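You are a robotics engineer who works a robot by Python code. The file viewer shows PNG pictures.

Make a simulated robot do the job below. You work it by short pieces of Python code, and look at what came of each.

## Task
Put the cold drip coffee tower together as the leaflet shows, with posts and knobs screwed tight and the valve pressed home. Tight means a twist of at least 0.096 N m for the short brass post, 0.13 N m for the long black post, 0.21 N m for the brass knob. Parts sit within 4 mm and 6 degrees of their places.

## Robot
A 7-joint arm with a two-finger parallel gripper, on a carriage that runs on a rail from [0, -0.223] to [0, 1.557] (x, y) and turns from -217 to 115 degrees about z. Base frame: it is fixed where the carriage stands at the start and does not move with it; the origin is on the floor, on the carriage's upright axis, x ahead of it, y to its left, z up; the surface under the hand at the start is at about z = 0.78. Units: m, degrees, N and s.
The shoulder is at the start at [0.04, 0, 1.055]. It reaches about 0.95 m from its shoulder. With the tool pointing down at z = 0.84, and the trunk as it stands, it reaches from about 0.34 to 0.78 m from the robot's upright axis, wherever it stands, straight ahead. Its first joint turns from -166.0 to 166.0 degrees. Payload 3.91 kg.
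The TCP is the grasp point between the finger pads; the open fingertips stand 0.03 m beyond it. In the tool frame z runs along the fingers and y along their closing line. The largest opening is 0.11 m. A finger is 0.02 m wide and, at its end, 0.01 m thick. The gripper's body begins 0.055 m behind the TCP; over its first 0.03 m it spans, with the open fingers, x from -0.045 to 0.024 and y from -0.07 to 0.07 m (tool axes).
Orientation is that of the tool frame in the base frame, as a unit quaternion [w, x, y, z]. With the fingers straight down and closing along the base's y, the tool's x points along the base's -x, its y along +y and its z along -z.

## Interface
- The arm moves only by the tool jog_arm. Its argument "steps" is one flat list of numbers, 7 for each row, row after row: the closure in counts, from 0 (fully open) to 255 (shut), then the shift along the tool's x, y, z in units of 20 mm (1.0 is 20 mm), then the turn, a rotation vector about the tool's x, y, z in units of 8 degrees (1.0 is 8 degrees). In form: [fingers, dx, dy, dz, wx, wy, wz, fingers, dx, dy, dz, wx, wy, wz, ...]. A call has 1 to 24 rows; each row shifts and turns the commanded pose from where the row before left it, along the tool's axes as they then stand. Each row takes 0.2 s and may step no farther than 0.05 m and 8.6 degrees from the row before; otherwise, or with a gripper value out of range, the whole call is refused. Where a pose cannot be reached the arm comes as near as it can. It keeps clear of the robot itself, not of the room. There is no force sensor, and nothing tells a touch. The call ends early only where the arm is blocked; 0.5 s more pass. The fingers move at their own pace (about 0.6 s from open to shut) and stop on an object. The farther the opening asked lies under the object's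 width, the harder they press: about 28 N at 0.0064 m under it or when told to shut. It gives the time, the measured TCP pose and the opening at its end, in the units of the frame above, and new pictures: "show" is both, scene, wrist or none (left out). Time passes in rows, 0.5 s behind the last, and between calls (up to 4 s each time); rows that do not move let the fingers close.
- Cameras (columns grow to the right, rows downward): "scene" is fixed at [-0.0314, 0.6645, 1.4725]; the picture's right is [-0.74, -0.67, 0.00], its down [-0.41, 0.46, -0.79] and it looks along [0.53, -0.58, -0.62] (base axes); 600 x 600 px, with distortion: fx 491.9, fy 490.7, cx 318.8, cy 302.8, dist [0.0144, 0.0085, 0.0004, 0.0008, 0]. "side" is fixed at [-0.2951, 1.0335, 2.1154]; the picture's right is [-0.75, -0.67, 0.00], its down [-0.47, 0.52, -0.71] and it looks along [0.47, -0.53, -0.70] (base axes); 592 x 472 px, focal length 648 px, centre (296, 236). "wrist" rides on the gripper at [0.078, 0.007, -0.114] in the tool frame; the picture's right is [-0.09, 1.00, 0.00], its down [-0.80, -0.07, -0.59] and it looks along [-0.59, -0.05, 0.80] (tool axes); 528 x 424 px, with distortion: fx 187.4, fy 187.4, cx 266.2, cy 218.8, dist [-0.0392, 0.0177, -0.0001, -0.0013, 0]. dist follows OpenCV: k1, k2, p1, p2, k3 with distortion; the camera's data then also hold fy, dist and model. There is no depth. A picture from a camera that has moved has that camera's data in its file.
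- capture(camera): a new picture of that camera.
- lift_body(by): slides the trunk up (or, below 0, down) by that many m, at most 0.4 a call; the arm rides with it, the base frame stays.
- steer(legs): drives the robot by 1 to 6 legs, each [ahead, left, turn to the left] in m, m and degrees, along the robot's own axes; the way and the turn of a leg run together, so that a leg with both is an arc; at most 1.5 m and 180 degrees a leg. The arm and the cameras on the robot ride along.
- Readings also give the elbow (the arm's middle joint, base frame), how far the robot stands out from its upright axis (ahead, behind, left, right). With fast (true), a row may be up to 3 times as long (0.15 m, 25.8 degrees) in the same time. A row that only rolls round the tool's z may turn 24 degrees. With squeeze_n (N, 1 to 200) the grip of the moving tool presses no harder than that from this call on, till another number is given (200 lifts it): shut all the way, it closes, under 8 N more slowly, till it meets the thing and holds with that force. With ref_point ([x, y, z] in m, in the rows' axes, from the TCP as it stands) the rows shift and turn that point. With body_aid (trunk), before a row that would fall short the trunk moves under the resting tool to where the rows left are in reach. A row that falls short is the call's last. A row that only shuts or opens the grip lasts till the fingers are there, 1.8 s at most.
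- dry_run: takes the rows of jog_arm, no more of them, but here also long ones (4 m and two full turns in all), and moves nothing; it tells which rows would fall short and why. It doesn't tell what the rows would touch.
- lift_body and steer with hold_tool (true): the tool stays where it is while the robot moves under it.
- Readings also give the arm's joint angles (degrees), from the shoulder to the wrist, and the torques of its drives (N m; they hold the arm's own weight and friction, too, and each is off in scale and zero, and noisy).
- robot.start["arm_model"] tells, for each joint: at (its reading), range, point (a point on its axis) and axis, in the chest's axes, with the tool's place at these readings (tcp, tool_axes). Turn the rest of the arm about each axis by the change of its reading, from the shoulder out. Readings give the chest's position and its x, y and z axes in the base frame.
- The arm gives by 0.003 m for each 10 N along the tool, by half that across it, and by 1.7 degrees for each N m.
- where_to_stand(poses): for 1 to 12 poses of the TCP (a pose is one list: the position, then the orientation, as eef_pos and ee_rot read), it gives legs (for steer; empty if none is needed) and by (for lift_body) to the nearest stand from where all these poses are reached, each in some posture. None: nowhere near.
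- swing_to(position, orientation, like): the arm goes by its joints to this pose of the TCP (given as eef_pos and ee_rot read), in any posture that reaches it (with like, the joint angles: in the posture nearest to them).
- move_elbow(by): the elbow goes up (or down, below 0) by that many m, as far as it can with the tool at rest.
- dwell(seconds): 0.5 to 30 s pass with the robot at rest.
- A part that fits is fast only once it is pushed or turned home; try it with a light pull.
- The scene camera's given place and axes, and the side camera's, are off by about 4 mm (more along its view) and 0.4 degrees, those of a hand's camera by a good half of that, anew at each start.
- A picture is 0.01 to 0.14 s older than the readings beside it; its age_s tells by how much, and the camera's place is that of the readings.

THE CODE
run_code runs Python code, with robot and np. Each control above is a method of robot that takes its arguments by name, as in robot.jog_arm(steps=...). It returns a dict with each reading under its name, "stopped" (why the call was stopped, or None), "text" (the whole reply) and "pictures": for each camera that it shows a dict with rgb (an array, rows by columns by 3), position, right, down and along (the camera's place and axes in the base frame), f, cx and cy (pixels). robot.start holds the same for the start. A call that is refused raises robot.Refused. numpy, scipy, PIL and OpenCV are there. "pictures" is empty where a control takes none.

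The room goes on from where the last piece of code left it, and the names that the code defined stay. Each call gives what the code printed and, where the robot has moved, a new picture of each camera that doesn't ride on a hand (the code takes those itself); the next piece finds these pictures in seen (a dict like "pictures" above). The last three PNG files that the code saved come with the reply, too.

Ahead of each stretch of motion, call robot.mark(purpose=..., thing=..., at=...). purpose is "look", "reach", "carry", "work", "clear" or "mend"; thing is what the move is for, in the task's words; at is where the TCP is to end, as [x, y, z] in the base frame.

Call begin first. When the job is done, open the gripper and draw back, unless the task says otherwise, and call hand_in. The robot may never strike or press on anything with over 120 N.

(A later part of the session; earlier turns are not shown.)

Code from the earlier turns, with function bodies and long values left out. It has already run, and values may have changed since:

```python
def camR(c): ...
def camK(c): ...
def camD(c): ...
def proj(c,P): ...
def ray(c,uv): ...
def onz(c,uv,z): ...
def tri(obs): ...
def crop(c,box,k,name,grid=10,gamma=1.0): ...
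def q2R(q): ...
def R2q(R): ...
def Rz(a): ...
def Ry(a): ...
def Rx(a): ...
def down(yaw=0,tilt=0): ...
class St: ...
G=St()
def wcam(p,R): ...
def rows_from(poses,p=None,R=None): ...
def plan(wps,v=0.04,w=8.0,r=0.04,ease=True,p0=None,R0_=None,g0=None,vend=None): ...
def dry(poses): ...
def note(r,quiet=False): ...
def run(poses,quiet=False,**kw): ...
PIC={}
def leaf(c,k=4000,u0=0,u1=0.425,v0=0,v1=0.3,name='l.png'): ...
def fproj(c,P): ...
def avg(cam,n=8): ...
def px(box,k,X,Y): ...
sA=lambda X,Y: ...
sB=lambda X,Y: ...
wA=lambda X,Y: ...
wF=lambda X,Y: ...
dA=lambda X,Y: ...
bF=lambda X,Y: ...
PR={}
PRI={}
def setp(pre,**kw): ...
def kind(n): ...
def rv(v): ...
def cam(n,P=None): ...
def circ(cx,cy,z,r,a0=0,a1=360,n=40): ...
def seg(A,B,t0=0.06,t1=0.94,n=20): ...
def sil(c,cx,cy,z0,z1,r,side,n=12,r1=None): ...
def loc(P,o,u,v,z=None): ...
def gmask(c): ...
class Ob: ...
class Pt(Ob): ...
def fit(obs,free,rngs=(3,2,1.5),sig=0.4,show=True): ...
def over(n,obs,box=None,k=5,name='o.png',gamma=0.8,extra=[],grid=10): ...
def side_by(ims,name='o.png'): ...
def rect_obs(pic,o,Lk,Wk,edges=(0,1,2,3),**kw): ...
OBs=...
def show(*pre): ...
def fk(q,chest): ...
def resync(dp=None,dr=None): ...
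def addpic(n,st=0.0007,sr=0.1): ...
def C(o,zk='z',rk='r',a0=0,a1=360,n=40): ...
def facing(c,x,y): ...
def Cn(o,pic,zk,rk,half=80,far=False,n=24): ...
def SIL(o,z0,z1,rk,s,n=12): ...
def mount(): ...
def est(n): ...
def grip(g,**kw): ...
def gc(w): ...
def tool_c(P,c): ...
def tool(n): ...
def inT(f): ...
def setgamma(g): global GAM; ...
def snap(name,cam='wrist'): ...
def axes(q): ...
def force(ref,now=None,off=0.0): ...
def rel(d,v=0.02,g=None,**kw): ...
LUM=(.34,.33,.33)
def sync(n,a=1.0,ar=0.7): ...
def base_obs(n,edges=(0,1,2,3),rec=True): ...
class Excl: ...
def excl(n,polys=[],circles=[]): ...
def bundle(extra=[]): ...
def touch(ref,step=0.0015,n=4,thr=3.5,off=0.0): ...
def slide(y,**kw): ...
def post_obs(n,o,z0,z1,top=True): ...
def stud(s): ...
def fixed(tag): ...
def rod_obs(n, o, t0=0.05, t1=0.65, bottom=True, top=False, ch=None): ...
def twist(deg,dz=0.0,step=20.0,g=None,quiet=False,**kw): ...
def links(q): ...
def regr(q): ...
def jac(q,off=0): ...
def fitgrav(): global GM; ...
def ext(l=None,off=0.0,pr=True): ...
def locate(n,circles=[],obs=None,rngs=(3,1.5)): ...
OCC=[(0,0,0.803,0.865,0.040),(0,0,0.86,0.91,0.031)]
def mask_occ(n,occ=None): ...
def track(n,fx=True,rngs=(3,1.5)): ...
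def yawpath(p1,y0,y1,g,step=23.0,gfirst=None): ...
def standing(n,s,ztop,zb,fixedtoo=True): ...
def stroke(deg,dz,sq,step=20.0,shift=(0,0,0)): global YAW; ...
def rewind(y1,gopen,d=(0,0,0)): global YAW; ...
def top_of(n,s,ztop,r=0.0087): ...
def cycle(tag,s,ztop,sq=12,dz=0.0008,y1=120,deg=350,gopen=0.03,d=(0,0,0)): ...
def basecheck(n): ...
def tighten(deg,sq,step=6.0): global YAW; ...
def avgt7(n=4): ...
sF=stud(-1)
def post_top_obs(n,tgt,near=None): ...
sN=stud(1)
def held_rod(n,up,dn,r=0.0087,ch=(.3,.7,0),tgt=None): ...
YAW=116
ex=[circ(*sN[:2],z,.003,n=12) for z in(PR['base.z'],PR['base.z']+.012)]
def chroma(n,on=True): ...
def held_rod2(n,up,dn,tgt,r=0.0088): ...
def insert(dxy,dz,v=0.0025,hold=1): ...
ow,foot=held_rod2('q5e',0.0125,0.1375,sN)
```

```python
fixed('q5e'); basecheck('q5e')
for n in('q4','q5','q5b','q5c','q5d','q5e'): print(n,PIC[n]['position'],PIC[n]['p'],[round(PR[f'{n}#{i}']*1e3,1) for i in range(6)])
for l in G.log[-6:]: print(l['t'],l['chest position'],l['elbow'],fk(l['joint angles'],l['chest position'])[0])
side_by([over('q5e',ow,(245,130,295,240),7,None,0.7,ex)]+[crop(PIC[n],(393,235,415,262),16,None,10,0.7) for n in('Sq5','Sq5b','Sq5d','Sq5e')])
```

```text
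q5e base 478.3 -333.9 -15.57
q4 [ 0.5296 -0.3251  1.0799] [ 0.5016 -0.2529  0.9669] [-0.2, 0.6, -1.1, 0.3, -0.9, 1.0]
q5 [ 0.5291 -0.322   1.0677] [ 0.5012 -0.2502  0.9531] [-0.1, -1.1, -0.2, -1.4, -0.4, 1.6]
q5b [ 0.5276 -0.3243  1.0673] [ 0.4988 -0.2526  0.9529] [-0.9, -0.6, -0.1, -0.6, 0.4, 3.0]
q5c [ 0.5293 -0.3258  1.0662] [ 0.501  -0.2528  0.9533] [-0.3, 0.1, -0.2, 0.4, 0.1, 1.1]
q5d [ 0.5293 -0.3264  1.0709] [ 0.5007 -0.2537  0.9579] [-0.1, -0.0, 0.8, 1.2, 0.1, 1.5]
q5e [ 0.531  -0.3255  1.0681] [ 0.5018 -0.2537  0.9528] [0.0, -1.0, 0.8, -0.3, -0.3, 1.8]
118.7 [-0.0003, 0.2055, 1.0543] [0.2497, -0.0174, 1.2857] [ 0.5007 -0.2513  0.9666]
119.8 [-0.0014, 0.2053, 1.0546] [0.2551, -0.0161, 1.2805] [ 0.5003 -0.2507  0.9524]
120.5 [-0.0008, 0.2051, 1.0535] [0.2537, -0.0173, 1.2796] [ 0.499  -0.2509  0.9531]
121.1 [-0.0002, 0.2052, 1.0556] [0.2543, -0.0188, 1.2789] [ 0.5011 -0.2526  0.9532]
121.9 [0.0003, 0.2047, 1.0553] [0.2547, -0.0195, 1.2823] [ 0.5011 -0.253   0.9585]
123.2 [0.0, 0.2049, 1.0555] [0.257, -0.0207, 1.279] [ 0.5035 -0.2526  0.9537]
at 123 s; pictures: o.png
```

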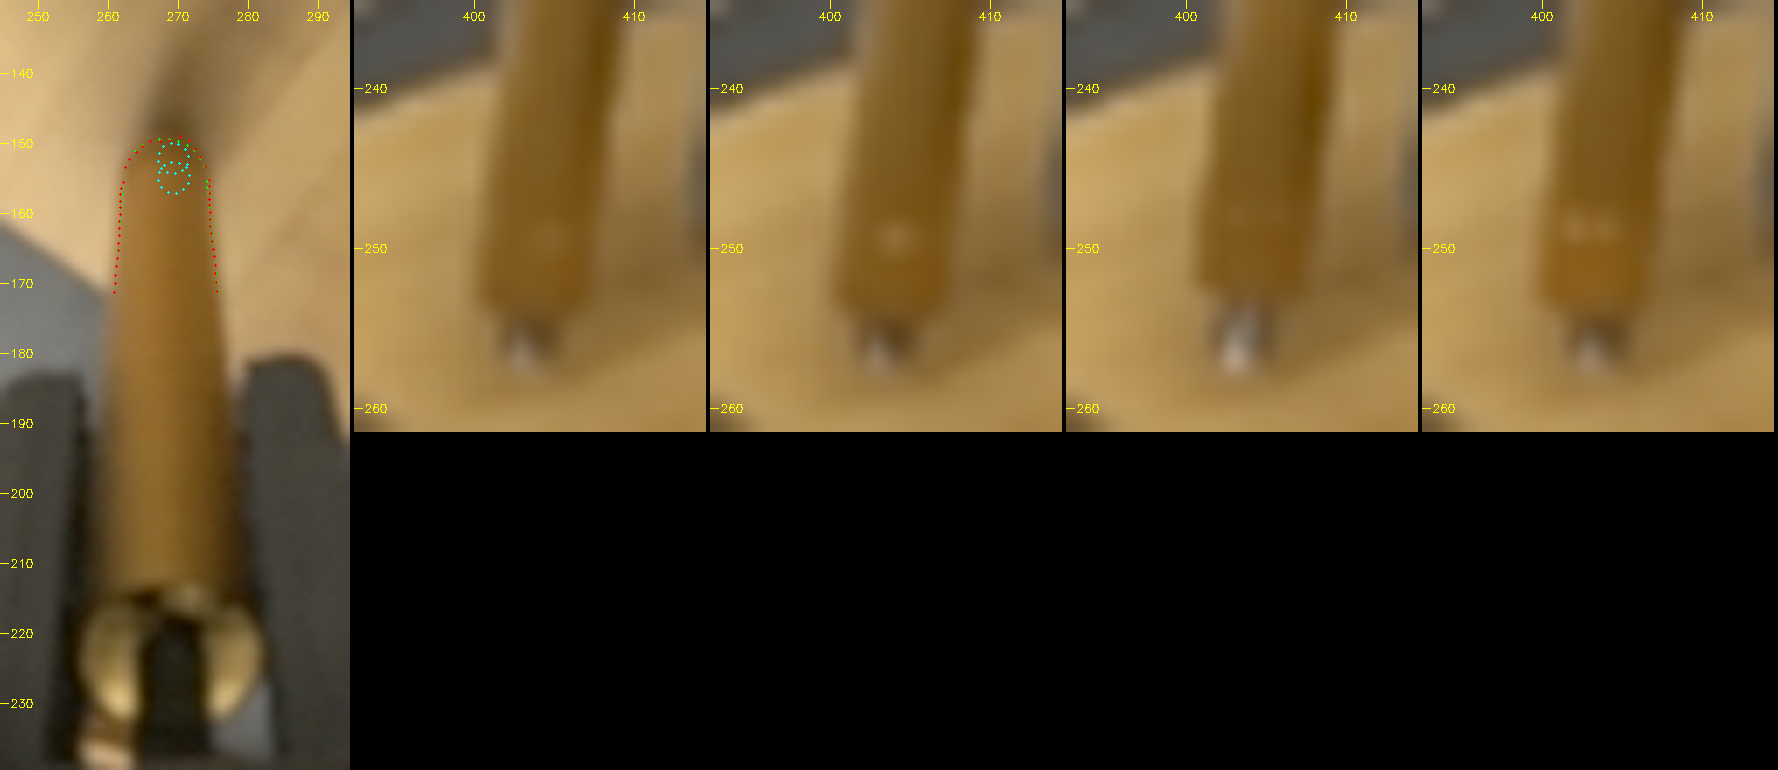

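```python
def foot_meas(n,st,zb,up=0.15,r=0.0078):
    setp('h',x=st[0],y=st[1],z=zb+up,xb=st[0],yb=st[1],zb=zb,r=r); PRI['h.x']=(st[0],0.002);PRI['h.y']=(st[1],0.002)
    chroma(n); ow=rod_obs(n,'h',0.02,0.4); fit(ow,['h.x','h.y','h.xb','h.yb','h.r'],rngs=(3,2,1.5),show=False); chroma(n,False)
    R_=tool(n)[1]; d=st[:2]-[PR['h.xb'],PR['h.yb']]; print(n,'r %.1f'%(PR['h.r']*1e3),'to target in tool axes',(R_[:2,:2].T@d*1e3).round(1)); return ow
OCC_=OCC
for n in('p8b','p9','p10','p11'): locate(n)
for n,zb in(('p5',.8105),('p8b',.808),('p9',.8068),('p10',.8055),('p11',.804)): foot_meas(n,sF,zb)
for n in('q5','q5b','q5c','q5d','q5e'): foot_meas(n,sN,tool(n)[0][2]-.1375)
```

```text
p8b tool [ 0.4546 -0.4169  0.9445] tilt [-0.21 -0.15] est [ 0.4535 -0.415   0.944 ] n 42 med 0.05
p9 tool [ 0.4548 -0.4166  0.9435] tilt [ 0.11 -0.04] est [ 0.4535 -0.4159  0.9429] n 42 med 0.03
p10 tool [ 0.4546 -0.4167  0.9431] tilt [ 0.25 -0.19] est [ 0.454  -0.4161  0.9426] n 42 med 0.04
p11 tool [ 0.4554 -0.4159  0.943 ] tilt [ 0.18 -0.21] est [ 0.4544 -0.414   0.9423] n 42 med 0.04
p5 r 7.8 to target in tool axes [-1.2 -0.2]
p8b r 7.9 to target in tool axes [-0.8 -0.2]
p9 r 8.0 to target in tool axes [-0.6 -0.2]
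p10 r 8.0 to target in tool axes [-0.5 -0.2]
p11 r 7.9 to target in tool axes [-0.4 -0.1]
q5 r 7.9 to target in tool axes [0.9 0.5]
q5b r 7.9 to target in tool axes [ 1.3 -0.1]
q5c r 7.9 to target in tool axes [ 1.6 -0.4]
q5d r 7.8 to target in tool axes [ 0.6 -0.4]
q5e r 8.0 to target in tool axes [0.5 1.7]
at 123 s; pictures: none, as the robot has not moved
```

```python
BIAS=np.array([-.00055,-.0002])
def foot_off(n,st,dn):
    snap(n); mask_occ(n); locate(n); p_,R_=tool(n); ow=foot_meas(n,st,p_[2]-dn)
    d=st[:2]-[PR['h.xb'],PR['h.yb']]-R_[:2,:2]@BIAS; print('  foot z %.4f'%(p_[2]-dn),'correct by',(d*1e3).round(1)); return d
p1=G.p+[0,0,.0042]; p2=p1+[-.0008,-.0020,0]
run([(p1,G.R.copy(),255),(p1,G.R.copy(),255),(p2,G.R.copy(),255),(p2,G.R.copy(),255)],squeeze_n=200); ext(off=.137)
d=foot_off('q5f',sN,.1375)
```

```text
t 124.2 p [ 0.5009 -0.2559  0.9524] err mm [-0.5  1.  -2.7] rot err [ 0.13  0.2  -0.04] w 0.0174 stop None
   q [46.8, 48.7, 3.6, 66.7, -3.0, 64.9, -159.3] tau [-0.9, -33.48, 1.43, -9.24, -0.11, 0.06, -0.11] xy [-0.0043, 0.2036, -0.0] chest z 1.0551
   Fext [ 0.  -0.2 -1.3] t7 -0.041 d [-0.18 -1.03  0.27 -0.14 -0.05 -0.  ]
q5f tool [ 0.5021 -0.2569  0.9537] tilt [-0.09  0.03] est [ 0.5012 -0.2559  0.9524] n 41 med 0.06
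q5f r 8.1 to target in tool axes [-1.1 -1.4]
  foot z 0.8162 correct by [0.9 1. ]
at 124 s; pictures: scene, side
```

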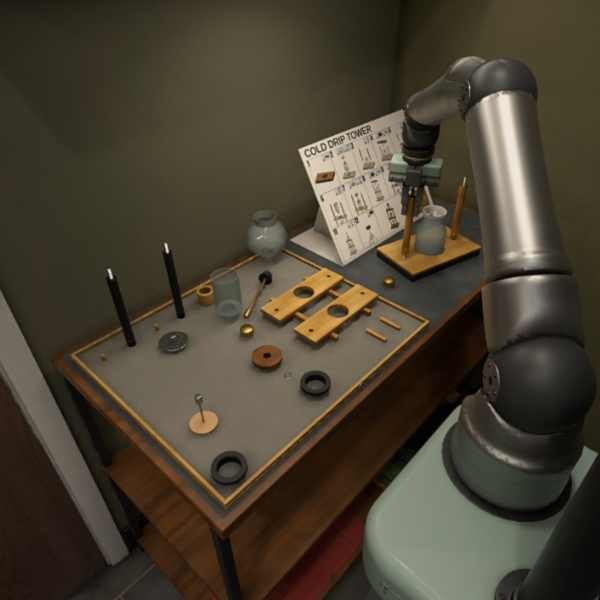

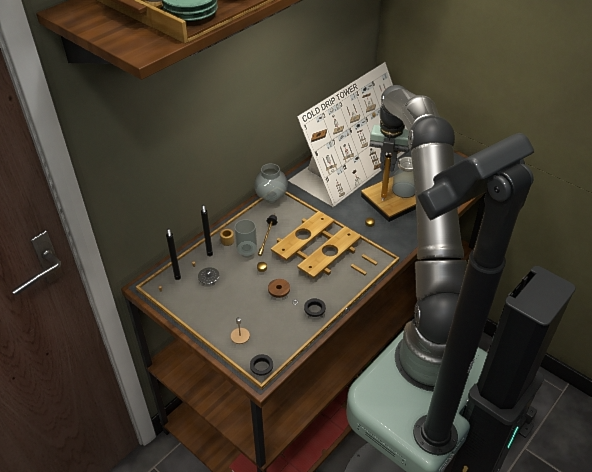

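```python
insert((.0008,.0009),0.0035,v=0.0008); ext(off=.137); d=foot_off('q5g',sN,.1375)
```

```text
t 125.7 p [ 0.5003 -0.2549  0.9507] err mm [-1.9  1.1 -0.9] rot err [ 0.13  0.2  -0.04] w 0.0174 stop None
   q [46.7, 48.8, 3.6, 66.9, -3.1, 64.5, -159.2] tau [-0.87, -33.13, 1.29, -9.32, -0.18, 0.05, -0.06] xy [-0.0043, 0.2036, -0.0] chest z 1.0551
   Fext [ 0.1  0.1 -1. ] t7 0.009 d [-0.15 -0.7   0.13 -0.24 -0.12 -0.01]
q5g tool [ 0.5029 -0.2559  0.9512] tilt [ 0.   -0.02] est [ 0.5012 -0.2549  0.9498] n 39 med 0.07
q5g r 8.0 to target in tool axes [-1.  -0.1]
  foot z 0.8137 correct by [-0.3  0.4]
at 126 s; pictures: scene, side
```

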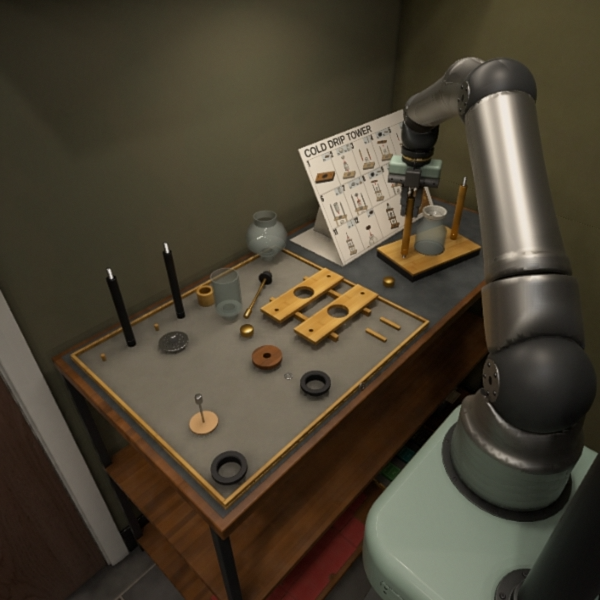

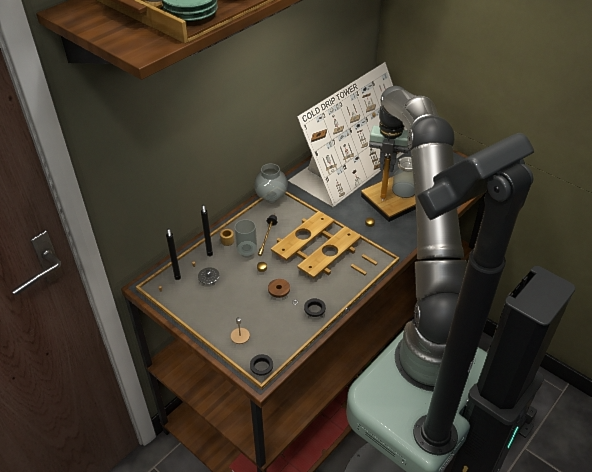

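```python
robot.mark(purpose='work',thing='short brass post',at=[sN[0],sN[1],0.942])
p0=G.p.copy(); p1=p0+[-.0021,.0039,-.0052]
run([(p0+[0,0,-.002],G.R.copy(),255)]+[(p0+[0,0,-.002]+(p1-p0+[0,0,.002])*(k+1)/4,G.R.copy(),255) for k in range(4)],squeeze_n=12); ext(off=.137)
snap('q5h'); mask_occ('q5h'); locate('q5h'); assert tool('q5h')[0][2]<0.9495
def turn(deg,dz,step=20.0,**kw):
    global YAW
    n=int(np.ceil(deg/step)); p0=G.p.copy(); Rr=G.R.copy()
    run([(p0+np.array([0,0,-dz])*(k+1)/n,Rr@Rz(deg*(k+1)/n),255) for k in range(n)],**kw); YAW-=deg; return ext()[1][6]
turn(345,0.0015)
OCC.append((0,0.085,0.803,0.955,0.009))
rewind(120,0.03); snap('q6'); mask_occ('q6'); locate('q6'); print(top_of('q6',1,0.958))
crop(PIC['q6'],(230,125,310,245),5,'o.png',10,0.7)
```

```text
t 126.9 p [ 0.5009 -0.252   0.9465] err mm [0.8 0.1 0.1] rot err [-0.15 -0.03 -0.04] w 0.0178 stop None
   q [46.7, 48.4, 3.6, 68.2, -3.1, 63.2, -159.0] tau [-2.64, -29.34, 2.19, -7.2, 0.33, 1.17, -0.14] xy [-0.0043, 0.2035, -0.0] chest z 1.0551
   Fext [ 1.1 -3.4  2.3] t7 -0.071 d [-1.92  2.66  1.02  1.93  0.39  1.13]
q5h tool [ 0.5014 -0.2541  0.9467] tilt [ 0.21 -0.16] est [ 0.5005 -0.2525  0.9461] n 39 med 0.06
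t 130.9 p [ 0.5002 -0.2541  0.9446] err mm [ 0.1 -2.  -0.3] rot err [-0.14 -0.31  0.19] w 0.0178 stop None
   q [15.5, 63.6, -62.1, 68.3, 54.4, 76.9, 155.6] tau [-3.36, -28.66, -6.69, -4.61, -0.08, 1.18, -0.05] xy [-0.0043, 0.2036, -0.0] chest z 1.0562
   Fext [ 0.9 -5.7  3.9] t7 0.019 d [-2.64  2.35  2.87  1.07 -0.04  1.11]
q6 tool [ 0.5017 -0.2515  0.9431] tilt [-0.04  0.22] est [ 0.5    -0.2511  0.9431] n 37 med 0.05
0.9572498473667711
at 135 s; pictures: scene, side, o.png
```

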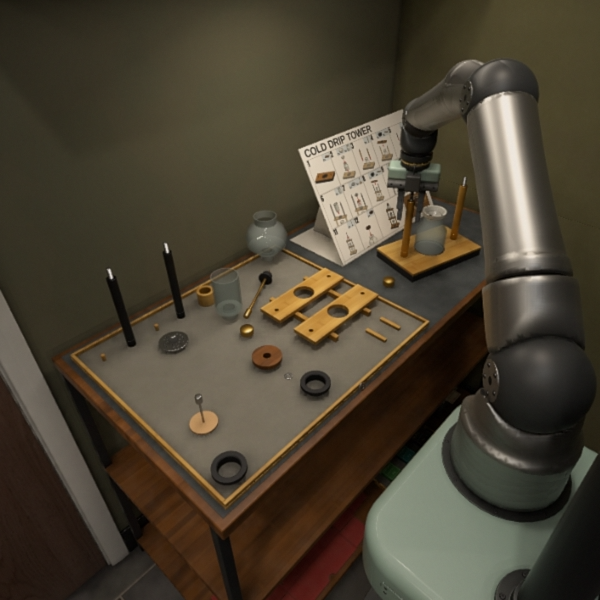

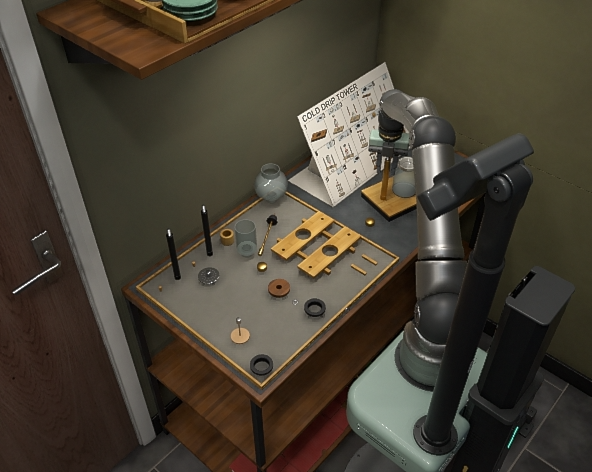

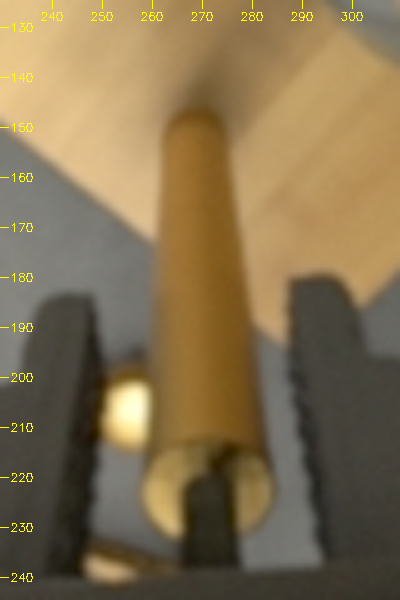

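```python
fixed('q6'); basecheck('q6')
def recentre(n,st,frac=1.0):
    d=(st[:2]-tool(n)[0][:2])*frac; print('  recentre',(d*1e3).round(1)); return np.r_[d,0]
def stroke(deg,dz,sq,step=20.0,pre=(0,0,0)):
    global YAW
    run([(G.p+np.array(pre),G.R.copy(),G.g)] if np.linalg.norm(pre)>0.0007 else [],quiet=True) if np.linalg.norm(pre)>0.0007 else None
    run([(G.p.copy(),G.R.copy(),255)],squeeze_n=sq,quiet=True)
    return turn(deg,dz,step)
def cycle(tag,s,ztop,sq=14,dz=0.0012,y1=120,deg=350,gopen=0.03,pre=(0,0,0)):
    t7=stroke(deg,dz,sq,pre=pre)
    rewind(y1,gopen); snap(tag); mask_occ(tag); locate(tag); z=top_of(tag,s,ztop); print('  TOP %.4f'%z); return t7,z
t7,z=cycle('q7',1,0.956,pre=recentre('q6',sN))
t7,z=cycle('q8',1,z-0.0012,pre=recentre('q7',sN))
```

```text
q6 base 478.3 -333.8 -15.55
  recentre [-0.9 -0.6]
t 140.9 p [ 0.4986 -0.2518  0.9422] err mm [-0.6  0.9 -1.5] rot err [0.01 0.   0.07] w 0.0176 stop None
   q [15.2, 64.0, -62.7, 68.7, 55.1, 77.0, 156.5] tau [-1.0, -31.71, -8.8, -6.89, 0.07, 0.22, -0.05] xy [-0.0043, 0.2037, -0.0] chest z 1.0543
   Fext [-1.5 -0.9 -0.7] t7 0.019 d [-0.28 -0.5   0.9  -1.41  0.11  0.15]
q7 tool [ 0.4998 -0.2525  0.9419] tilt [ 0.08 -0.03] est [ 0.4988 -0.2506  0.9423] n 35 med 0.12
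  TOP 0.9567
  recentre [1.  0.3]
t 151.0 p [ 0.4992 -0.2523  0.9403] err mm [-1.   0.1 -2.2] rot err [-0.19 -0.16 -0.19] w 0.0178 stop None
   q [15.1, 63.9, -62.6, 68.8, 55.0, 76.7, 156.8] tau [-4.33, -30.8, -7.33, -5.61, 0.63, 0.78, -0.05] xy [-0.0043, 0.2036, -0.0] chest z 1.0537
   Fext [-2.2 -4.7  1.3] t7 0.018 d [-3.61  0.32  2.35 -0.06  0.67  0.71]
q8 tool [ 0.5015 -0.2514  0.9394] tilt [-0.12 -0.06] est [ 0.5002 -0.2506  0.9386] n 36 med 0.05
  TOP 0.9551
at 155 s; pictures: scene, side
```

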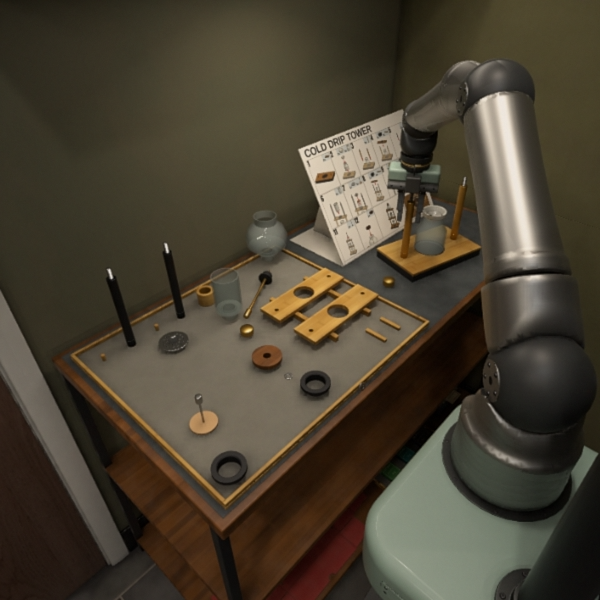

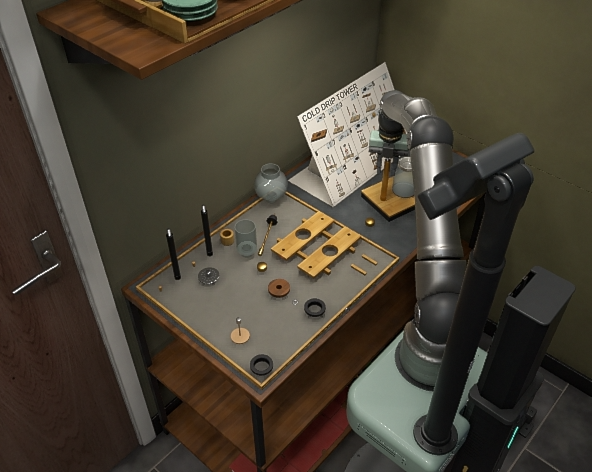

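```python
def turn2(deg,dz,slow=36):
    """turn with a slow end, so that the torque at rest is the one that was applied"""
    global YAW
    n=int(np.ceil((deg-slow)/20)); ang=list(np.linspace(0,deg-slow,n+1)[1:])+list(deg-slow+slow*np.array([12,21,27,32,36])/36); p0=G.p.copy(); Rr=G.R.copy()
    run([(p0+np.array([0,0,-dz])*a/deg,Rr@Rz(a),255) for a in ang]); YAW-=deg; return ext()[1][6]
pre=recentre('q8',sN); run([(G.p+pre,G.R.copy(),G.g)],quiet=True); grip(255,squeeze_n=200,quiet=True)
t7=turn2(345,0.0010)
if t7>0.07: avgt7(2)
fixed('q9'); basecheck('q9')
side_by([crop(PIC[n],(393,235,415,265),14,None,10,0.7) for n in('Sq6','Sq9')])
```

```text
recentre [-0.7 -0.7]
t 161.1 p [ 0.4988 -0.2518  0.938 ] err mm [-0.7  1.3 -3.5] rot err [0.01 0.   0.2 ] w 0.0174 stop None
   q [15.3, 64.1, -62.4, 68.7, 54.9, 76.7, 151.3] tau [-1.4, -30.83, -9.88, -5.92, -0.14, 0.0, -0.05] xy [-0.0043, 0.2036, -0.0] chest z 1.055
   Fext [-0.3  0.3  0. ] t7 0.019 d [-0.68  0.35 -0.18 -0.39 -0.1  -0.08]
q9 base 478.1 -334.2 -15.57
at 161 s; pictures: scene, side, o.png
```

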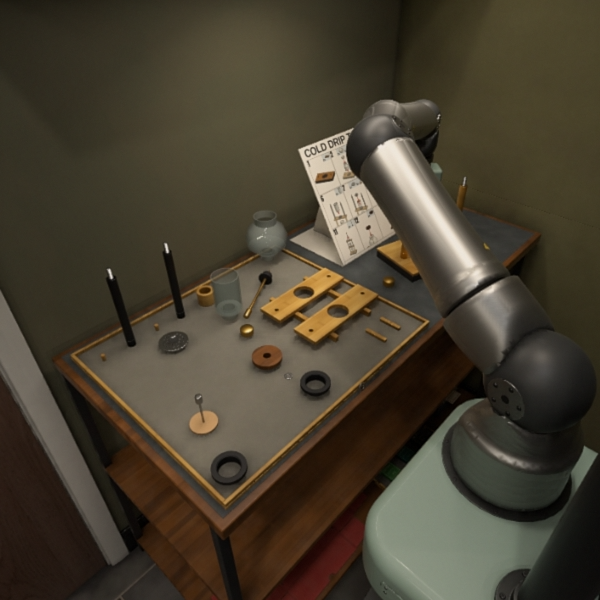

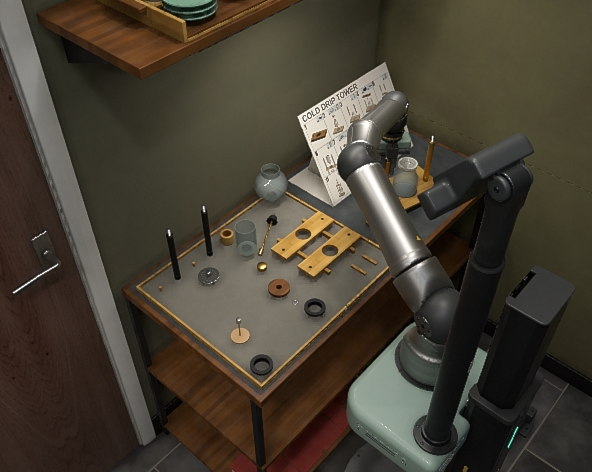

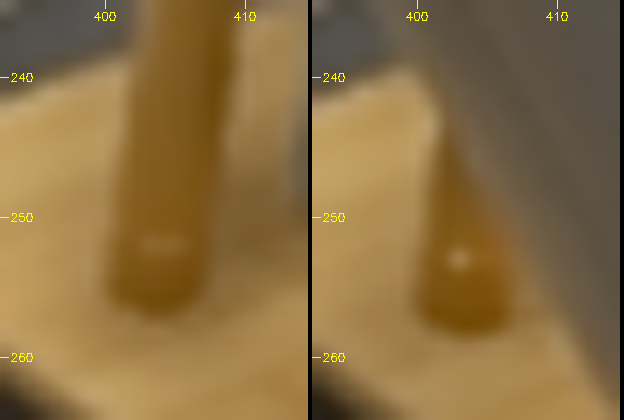

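```python
rewind(120,0.03); snap('q10'); mask_occ('q10'); locate('q10'); print('TOP',top_of('q10',1,0.954))
pre=recentre('q10',sN)
if np.linalg.norm(pre)>0.0007: run([(G.p+pre,G.R.copy(),G.g)],quiet=True)
grip(255,squeeze_n=200,quiet=True)
t7=turn2(200,0.0004)
if t7>0.06: avgt7(2)
fixed('q11'); basecheck('q11')
```

```text
q10 tool [ 0.5001 -0.2534  0.9382] tilt [ 0.13 -0.08] est [ 0.4979 -0.2526  0.9383] n 36 med 0.04
TOP 0.953916255187119
  recentre [0.7 1.3]
t 169.4 p [ 0.4992 -0.2513  0.9387] err mm [-1.1  0.5 -2.4] rot err [-0.07 -0.09  0.43] w 0.0177 stop None
   q [24.6, 54.1, -37.9, 69.1, 32.6, 67.1, 16.3] tau [-1.84, -31.75, -5.34, -7.4, 0.28, 0.07, 0.2] xy [-0.0043, 0.2036, -0.0] chest z 1.0552
   Fext [-1.  -0.8  0.4] t7 0.268 d [-1.12 -0.22  0.49  0.41  0.37 -0.05]
   t7s [0.13 0.16] mean 0.143 yaw err 0.43
q11 base 478.3 -333.7 -15.38
at 170 s; pictures: scene, side
```

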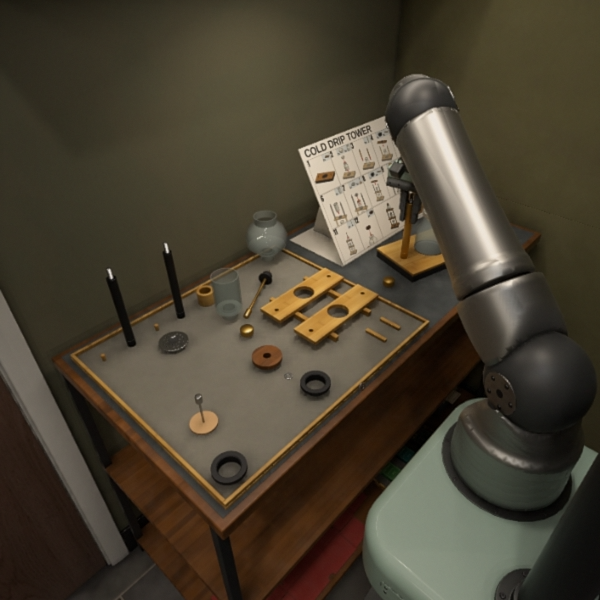

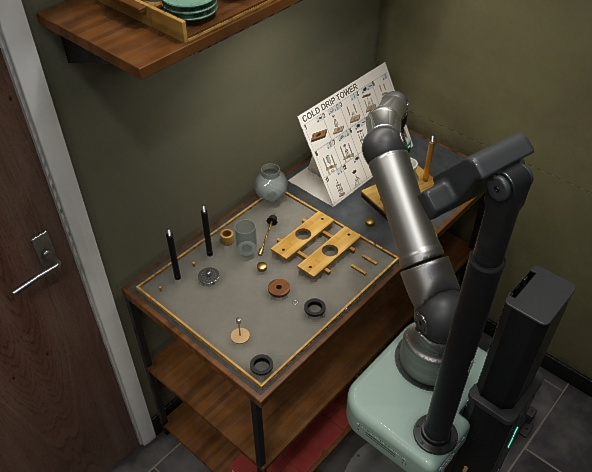

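```python
robot.mark(purpose='clear',thing='short brass post',at=[sN[0],sN[1],1.03])
grip(gc(0.036),quiet=True)
SH=np.array([PR['sh1.x'],PR['sh1.y']]); robot.mark(purpose='reach',thing='shelf',at=[SH[0],SH[1],0.828])
run(plan([(G.p+[0,0,0.10],down(-84)),([SH[0],SH[1]-0.03,0.97],down(-90),gc(0.074)),([SH[0],SH[1],0.868],down(-90))],v=0.045,r=0.025))
c=snap('s1'); fixed('s1'); basecheck('s1')
crop(c,(0,0,528,260),3,'w.png',20,0.8)
org2=[]
for n in('S1','D1','Ss1','Ds1'):
    org2+=[Ob(n,Cn('rg2',n,'z','r',far=True,half=85),ch=LUM,thr=1,tag='rg2'),Ob(n,Cn('rg2',n,'z','ri',half=70,n=14),ch=LUM,thr=1,tag='rg2')]
setp('rg2',r=0.028,ri=0.019,z=PR['rg1.z']); fit(org2,['rg2.x','rg2.y','rg2.r','rg2.ri'],rngs=(3,2)); show('rg1')
```

```text
t 174.2 p [0.4767 0.0296 0.8637] err mm [-3.2  2.1 -4.3] rot err [ 0.24  0.24 -0.  ] w 0.0743 stop None
   q [-8.5, 40.3, -38.3, 112.8, 38.4, 40.5, 35.9] tau [-1.48, -23.81, -4.22, -5.87, 0.06, 0.05, -0.14] xy [-0.0043, 0.2036, -0.0] chest z 1.0531
s1 base 477.9 -333.9 -15.64
rg2.x=364.9(0.2) rg2.y=425.2(0.2) rg2.r=28.0(0.2) rg2.ri=18.5(0.2)
  D1 38 med|r| 0.10;  Ds1 38 med|r| 0.09;  S1 38 med|r| 0.11;  Ss1 38 med|r| 0.09;
rg1.x=383.9 rg1.y=205.3 rg1.z=803.8 rg1.r=27.9 rg1.ri=19.0
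at 174 s; pictures: scene, side, w.png
```

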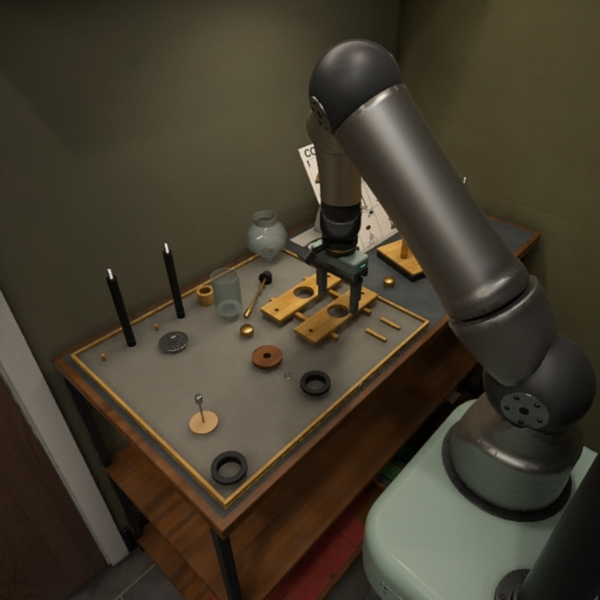

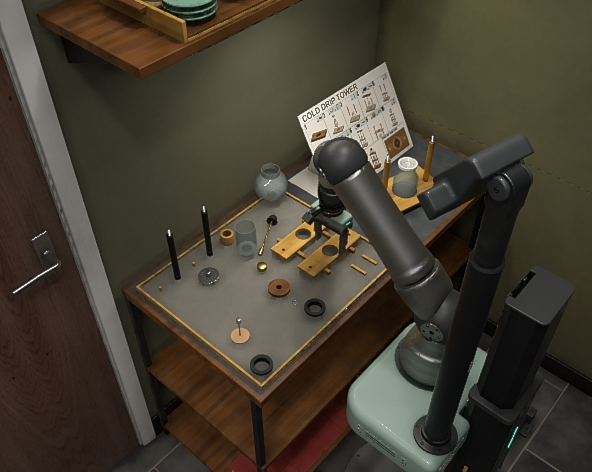

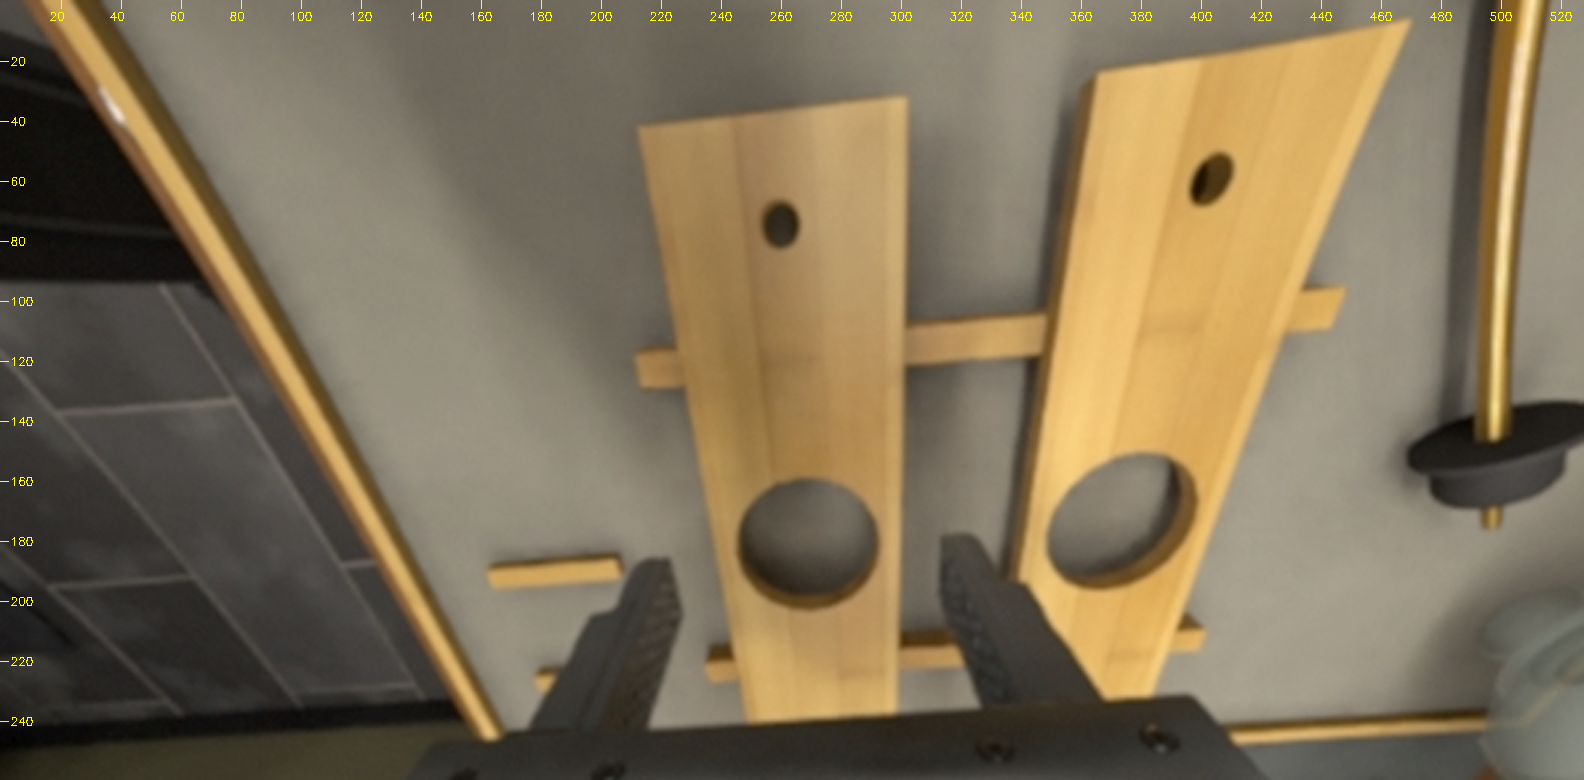

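```python
setp('sh1',rh=0.004,t=0.008)
def hole(o,s,rk='sh1.rh',n=16): return lambda P,c:circ(*loc(P,o,0,s*P['sh1.h'])[:2],P[o+'.z'],P[rk],n=n)
def shelf_obs(n,o,s=1,edges=None,big=True):
    ob=rect_obs(n,o,'sh1.L','sh1.W',edges=edges or ((0,1,3) if s>0 else (1,2,3)),ch=(1,0,-1),thr=1.)
    ob+=[Ob(n,hole(o,s),ch=(.5,.5,0),thr=1.5)]
    if big: ob+=[Ob(n,lambda P,c:circ(P[o+'.x'],P[o+'.y'],P[o+'.z'],P['sh1.r']),ch=(.5,.5,0),thr=1.5)]
    return ob
os1=shelf_obs('s1','sh1')+shelf_obs('s1','sh2',edges=(0,3))
fit(os1,['s1#'],rngs=(4,2),show=False)
OBs2=OBs+os1
fit(OBs2,['s1#','sh1.x','sh1.y','sh1.z','sh1.a','sh1.r','sh1.rh','sh1.h','sh2.'],rngs=(2,1.5)); print(tool('s1')[0],est('s1')[0])
ot=[Ob('s1',lambda P,c:seg(loc(P,'sh2',-.03,.09,P['sh2.z']-P['sh1.t']),loc(P,'sh2',-.03,.0,P['sh2.z']-P['sh1.t'])),ch=(1,0,-1),thr=.5),Ob('s1',lambda P,c:circ(P['sh1.x'],P['sh1.y'],P['sh1.z']-P['sh1.t'],P['sh1.r'],-140,-40,12),ch=(1,0,-1),thr=.5)]
fit(ot,['sh1.t'],rngs=(2,1.5))
over('s1',os1+ot,(200,0,480,245),5,'o.png')
```

```text
sh1.x=479.9(0.1) sh1.y=27.5(0.1) sh1.z=810.6(0.2) sh1.a=-0.1(1.2) sh1.r=23.5(0.0) sh1.h=85.1(0.1) sh2.x=580.0(0.1) sh2.y=27.5(0.1) sh2.z=810.6(0.2) sh2.a=-1.2(1.4) sh1.rh=4.8(0.0)
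  D1 72 med|r| 0.08;  S1 71 med|r| 0.06;  s1 196 med|r| 0.08;  w0 191 med|r| 0.07;
[0.4797 0.0309 0.8653] [0.4776 0.0301 0.8636]
sh1.t=9.0(0.2)
  s1 19 med|r| 0.20;
at 174 s; pictures: o.png
```

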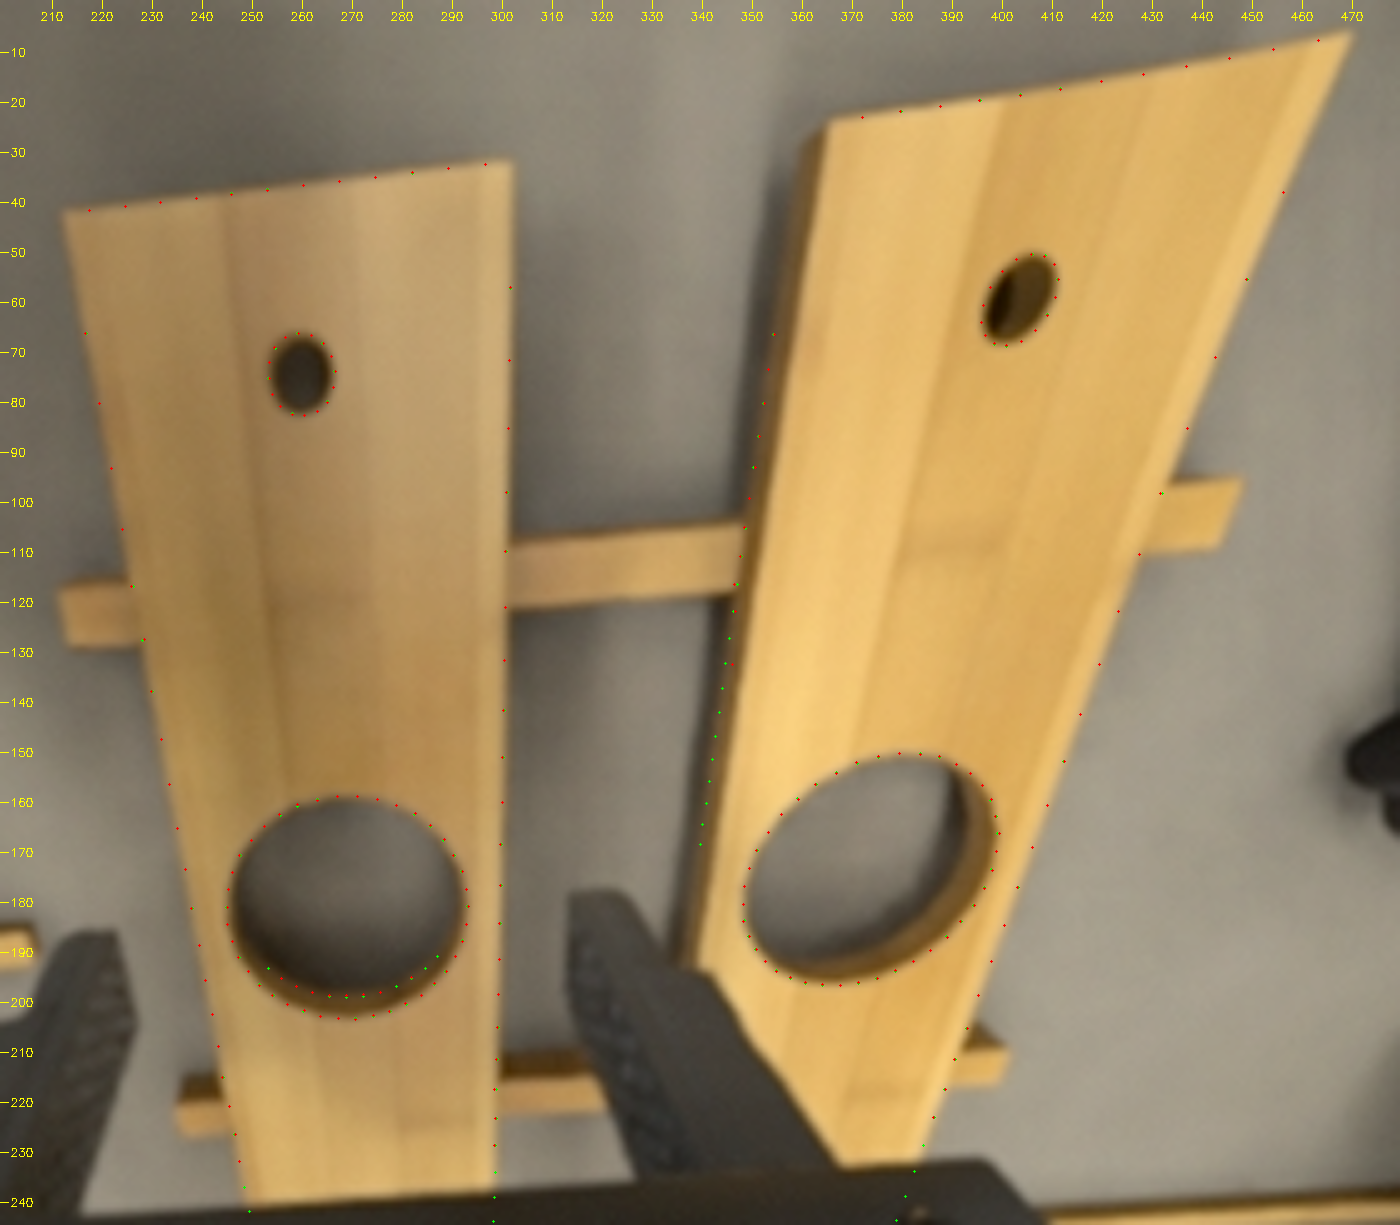

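```python
sync('s1'); SH=np.array([PR['sh1.x'],PR['sh1.y']])
run(plan([([SH[0],SH[1],0.85],down(-90)),([SH[0],SH[1],0.8265],down(-90),gc(0.07))],v=0.025,r=0.01),quiet=True)
grip(255,squeeze_n=24); snap('s2'); assert 0.056<G.last['width']<0.063
B=np.array([PR['base.x'],PR['base.y']]); BA=np.degrees(PR['base.a'])
robot.mark(purpose='carry',thing='shelf',at=[B[0],B[1],0.979])
run(plan([([SH[0],SH[1],0.92],None),([SH[0],-0.05,1.035],down(-94)),([B[0],B[1],1.035],down(-90+BA)),([B[0],B[1],1.006],None)],v=0.04,r=0.04))
c=snap('s3'); side_by([crop(PIC['s2'],(190,20,350,250),4,None,20,0.8),crop(c,(150,0,400,250),4,None,20,0.8)])
```

```text
sync dp [-0.2  3.4 -2.7] dr [0.34 0.27 0.22]
t 176.1 p [0.4792 0.0251 0.8252] err mm [-0.7 -2.4 -1.3] rot err [-0.16 -0.16 -0.32] w 0.0593 stop None
   q [-5.2, 44.3, -34.5, 112.6, 42.1, 36.1, 33.2] tau [-1.0, -24.33, -4.51, -5.77, -0.09, 0.19, -0.06] xy [-0.0043, 0.2036, -0.0] chest z 1.0531
t 180.1 p [ 0.4767 -0.3368  1.0065] err mm [-1.6 -2.7  0.5] rot err [-0.18 -0.14  0.1 ] w 0.0593 stop None
   q [36.0, 60.1, -42.4, 45.3, 35.9, 83.6, 40.4] tau [-0.6, -34.46, -4.91, -8.35, -0.04, 0.16, -0.09] xy [-0.0043, 0.2036, -0.0] chest z 1.053
at 180 s; pictures: scene, side, o.png
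```

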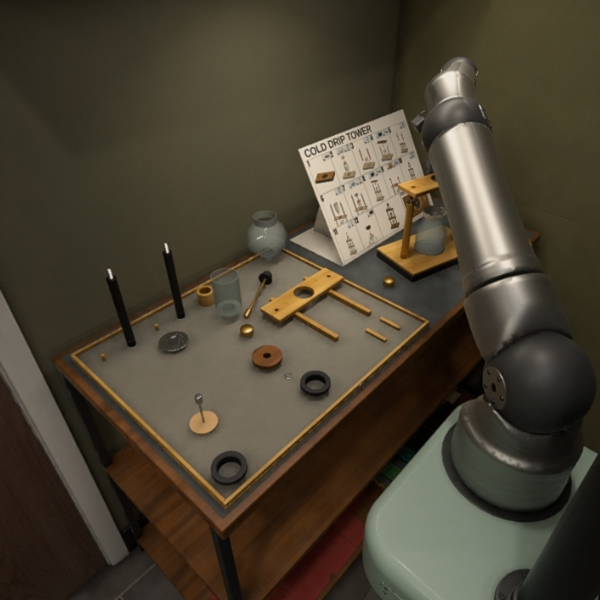

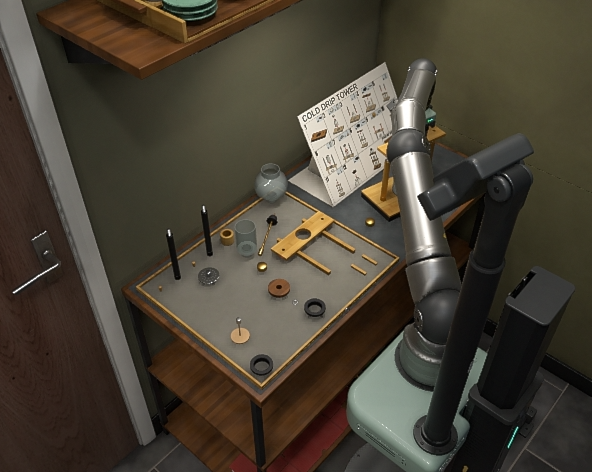

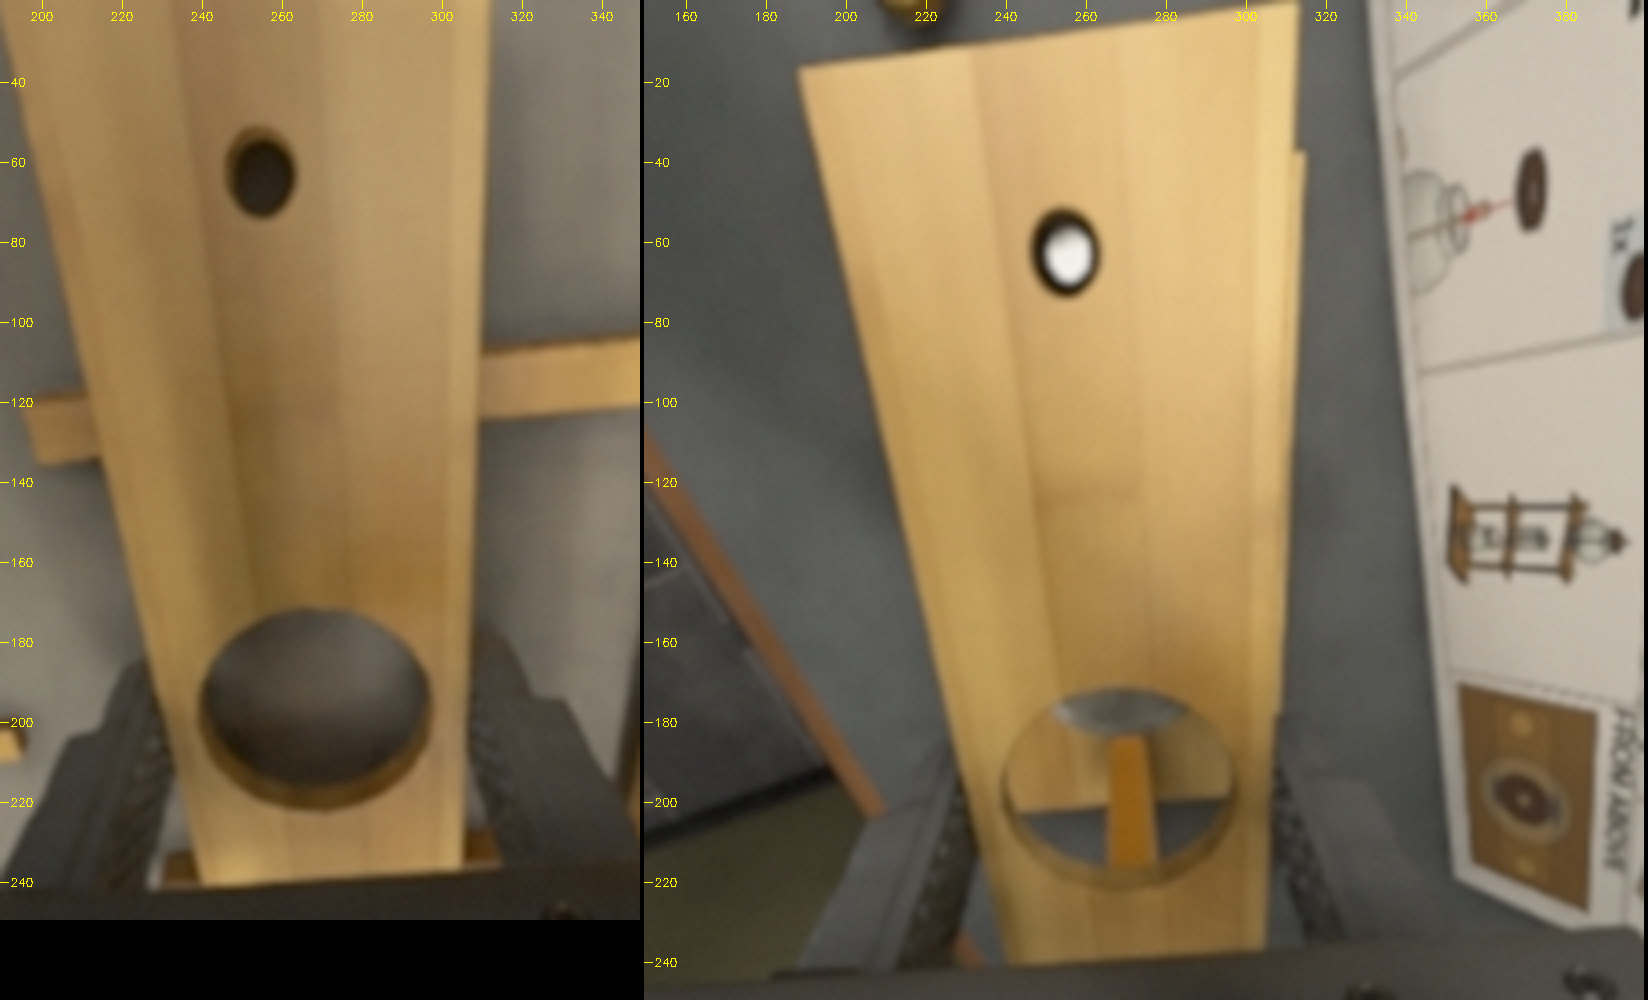

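```python
def shelf_over(n,ztip,zpost0,zpost1,rpost=0.0088,chp=(1,0,-1)):
    p_,R_=tool(n); setp('hs',x=p_[0],y=p_[1],z=p_[2]-0.015,a=PR['base.a'])
    oh=shelf_obs(n,'hs'); oh=[o for i,o in enumerate(oh)]
    fit(oh,['hs.'],rngs=(4,2),show=False)
    sN=stud(1); sF=stud(-1); setp('st',r=0.003)
    ost=[Ob(n,lambda P,c:circ(sN[0],sN[1],ztip,P['st.r'],n=16),ch=LUM,thr=3,mask=False)]
    ost+=[Ob(n,lambda P,c,s=s:sil(c,sF[0],sF[1],zpost0,zpost1,rpost,s,10),ch=chp,thr=1,mask=False) for s in(-1,1)]
    fit(oh+ost,[n+'#','hs.','st.r'],rngs=(3,2,1.5))
    dN=sN[:2]-loc(PR,'hs',0,.085)[:2]; dF=sF[:2]-loc(PR,'hs',0,-.085)[:2]
    print('near',(dN*1e3).round(1),'far',(dF*1e3).round(1),'dyaw %.2f'%np.degrees(PR['base.a']-PR['hs.a']),'tool',tool(n)[0])
    return oh+ost,(dN+dF)/2,np.degrees(PR['base.a']-PR['hs.a'])
ob,d,da=shelf_over('s3',0.9738,0.865,0.905)
over('s3',ob,(185,5,325,240),4,'o.png')
```

```text
hs.x=478.6(0.1) hs.y=-335.1(0.1) hs.z=991.5(0.7) hs.a=-262.6(1.6) st.r=2.9(0.1)
  s3 116 med|r| 0.13;
near [0.2 0.9] far [-0.7  1.2] dyaw -0.33 tool [ 0.4785 -0.3352  1.0078]
at 180 s; pictures: o.png
```

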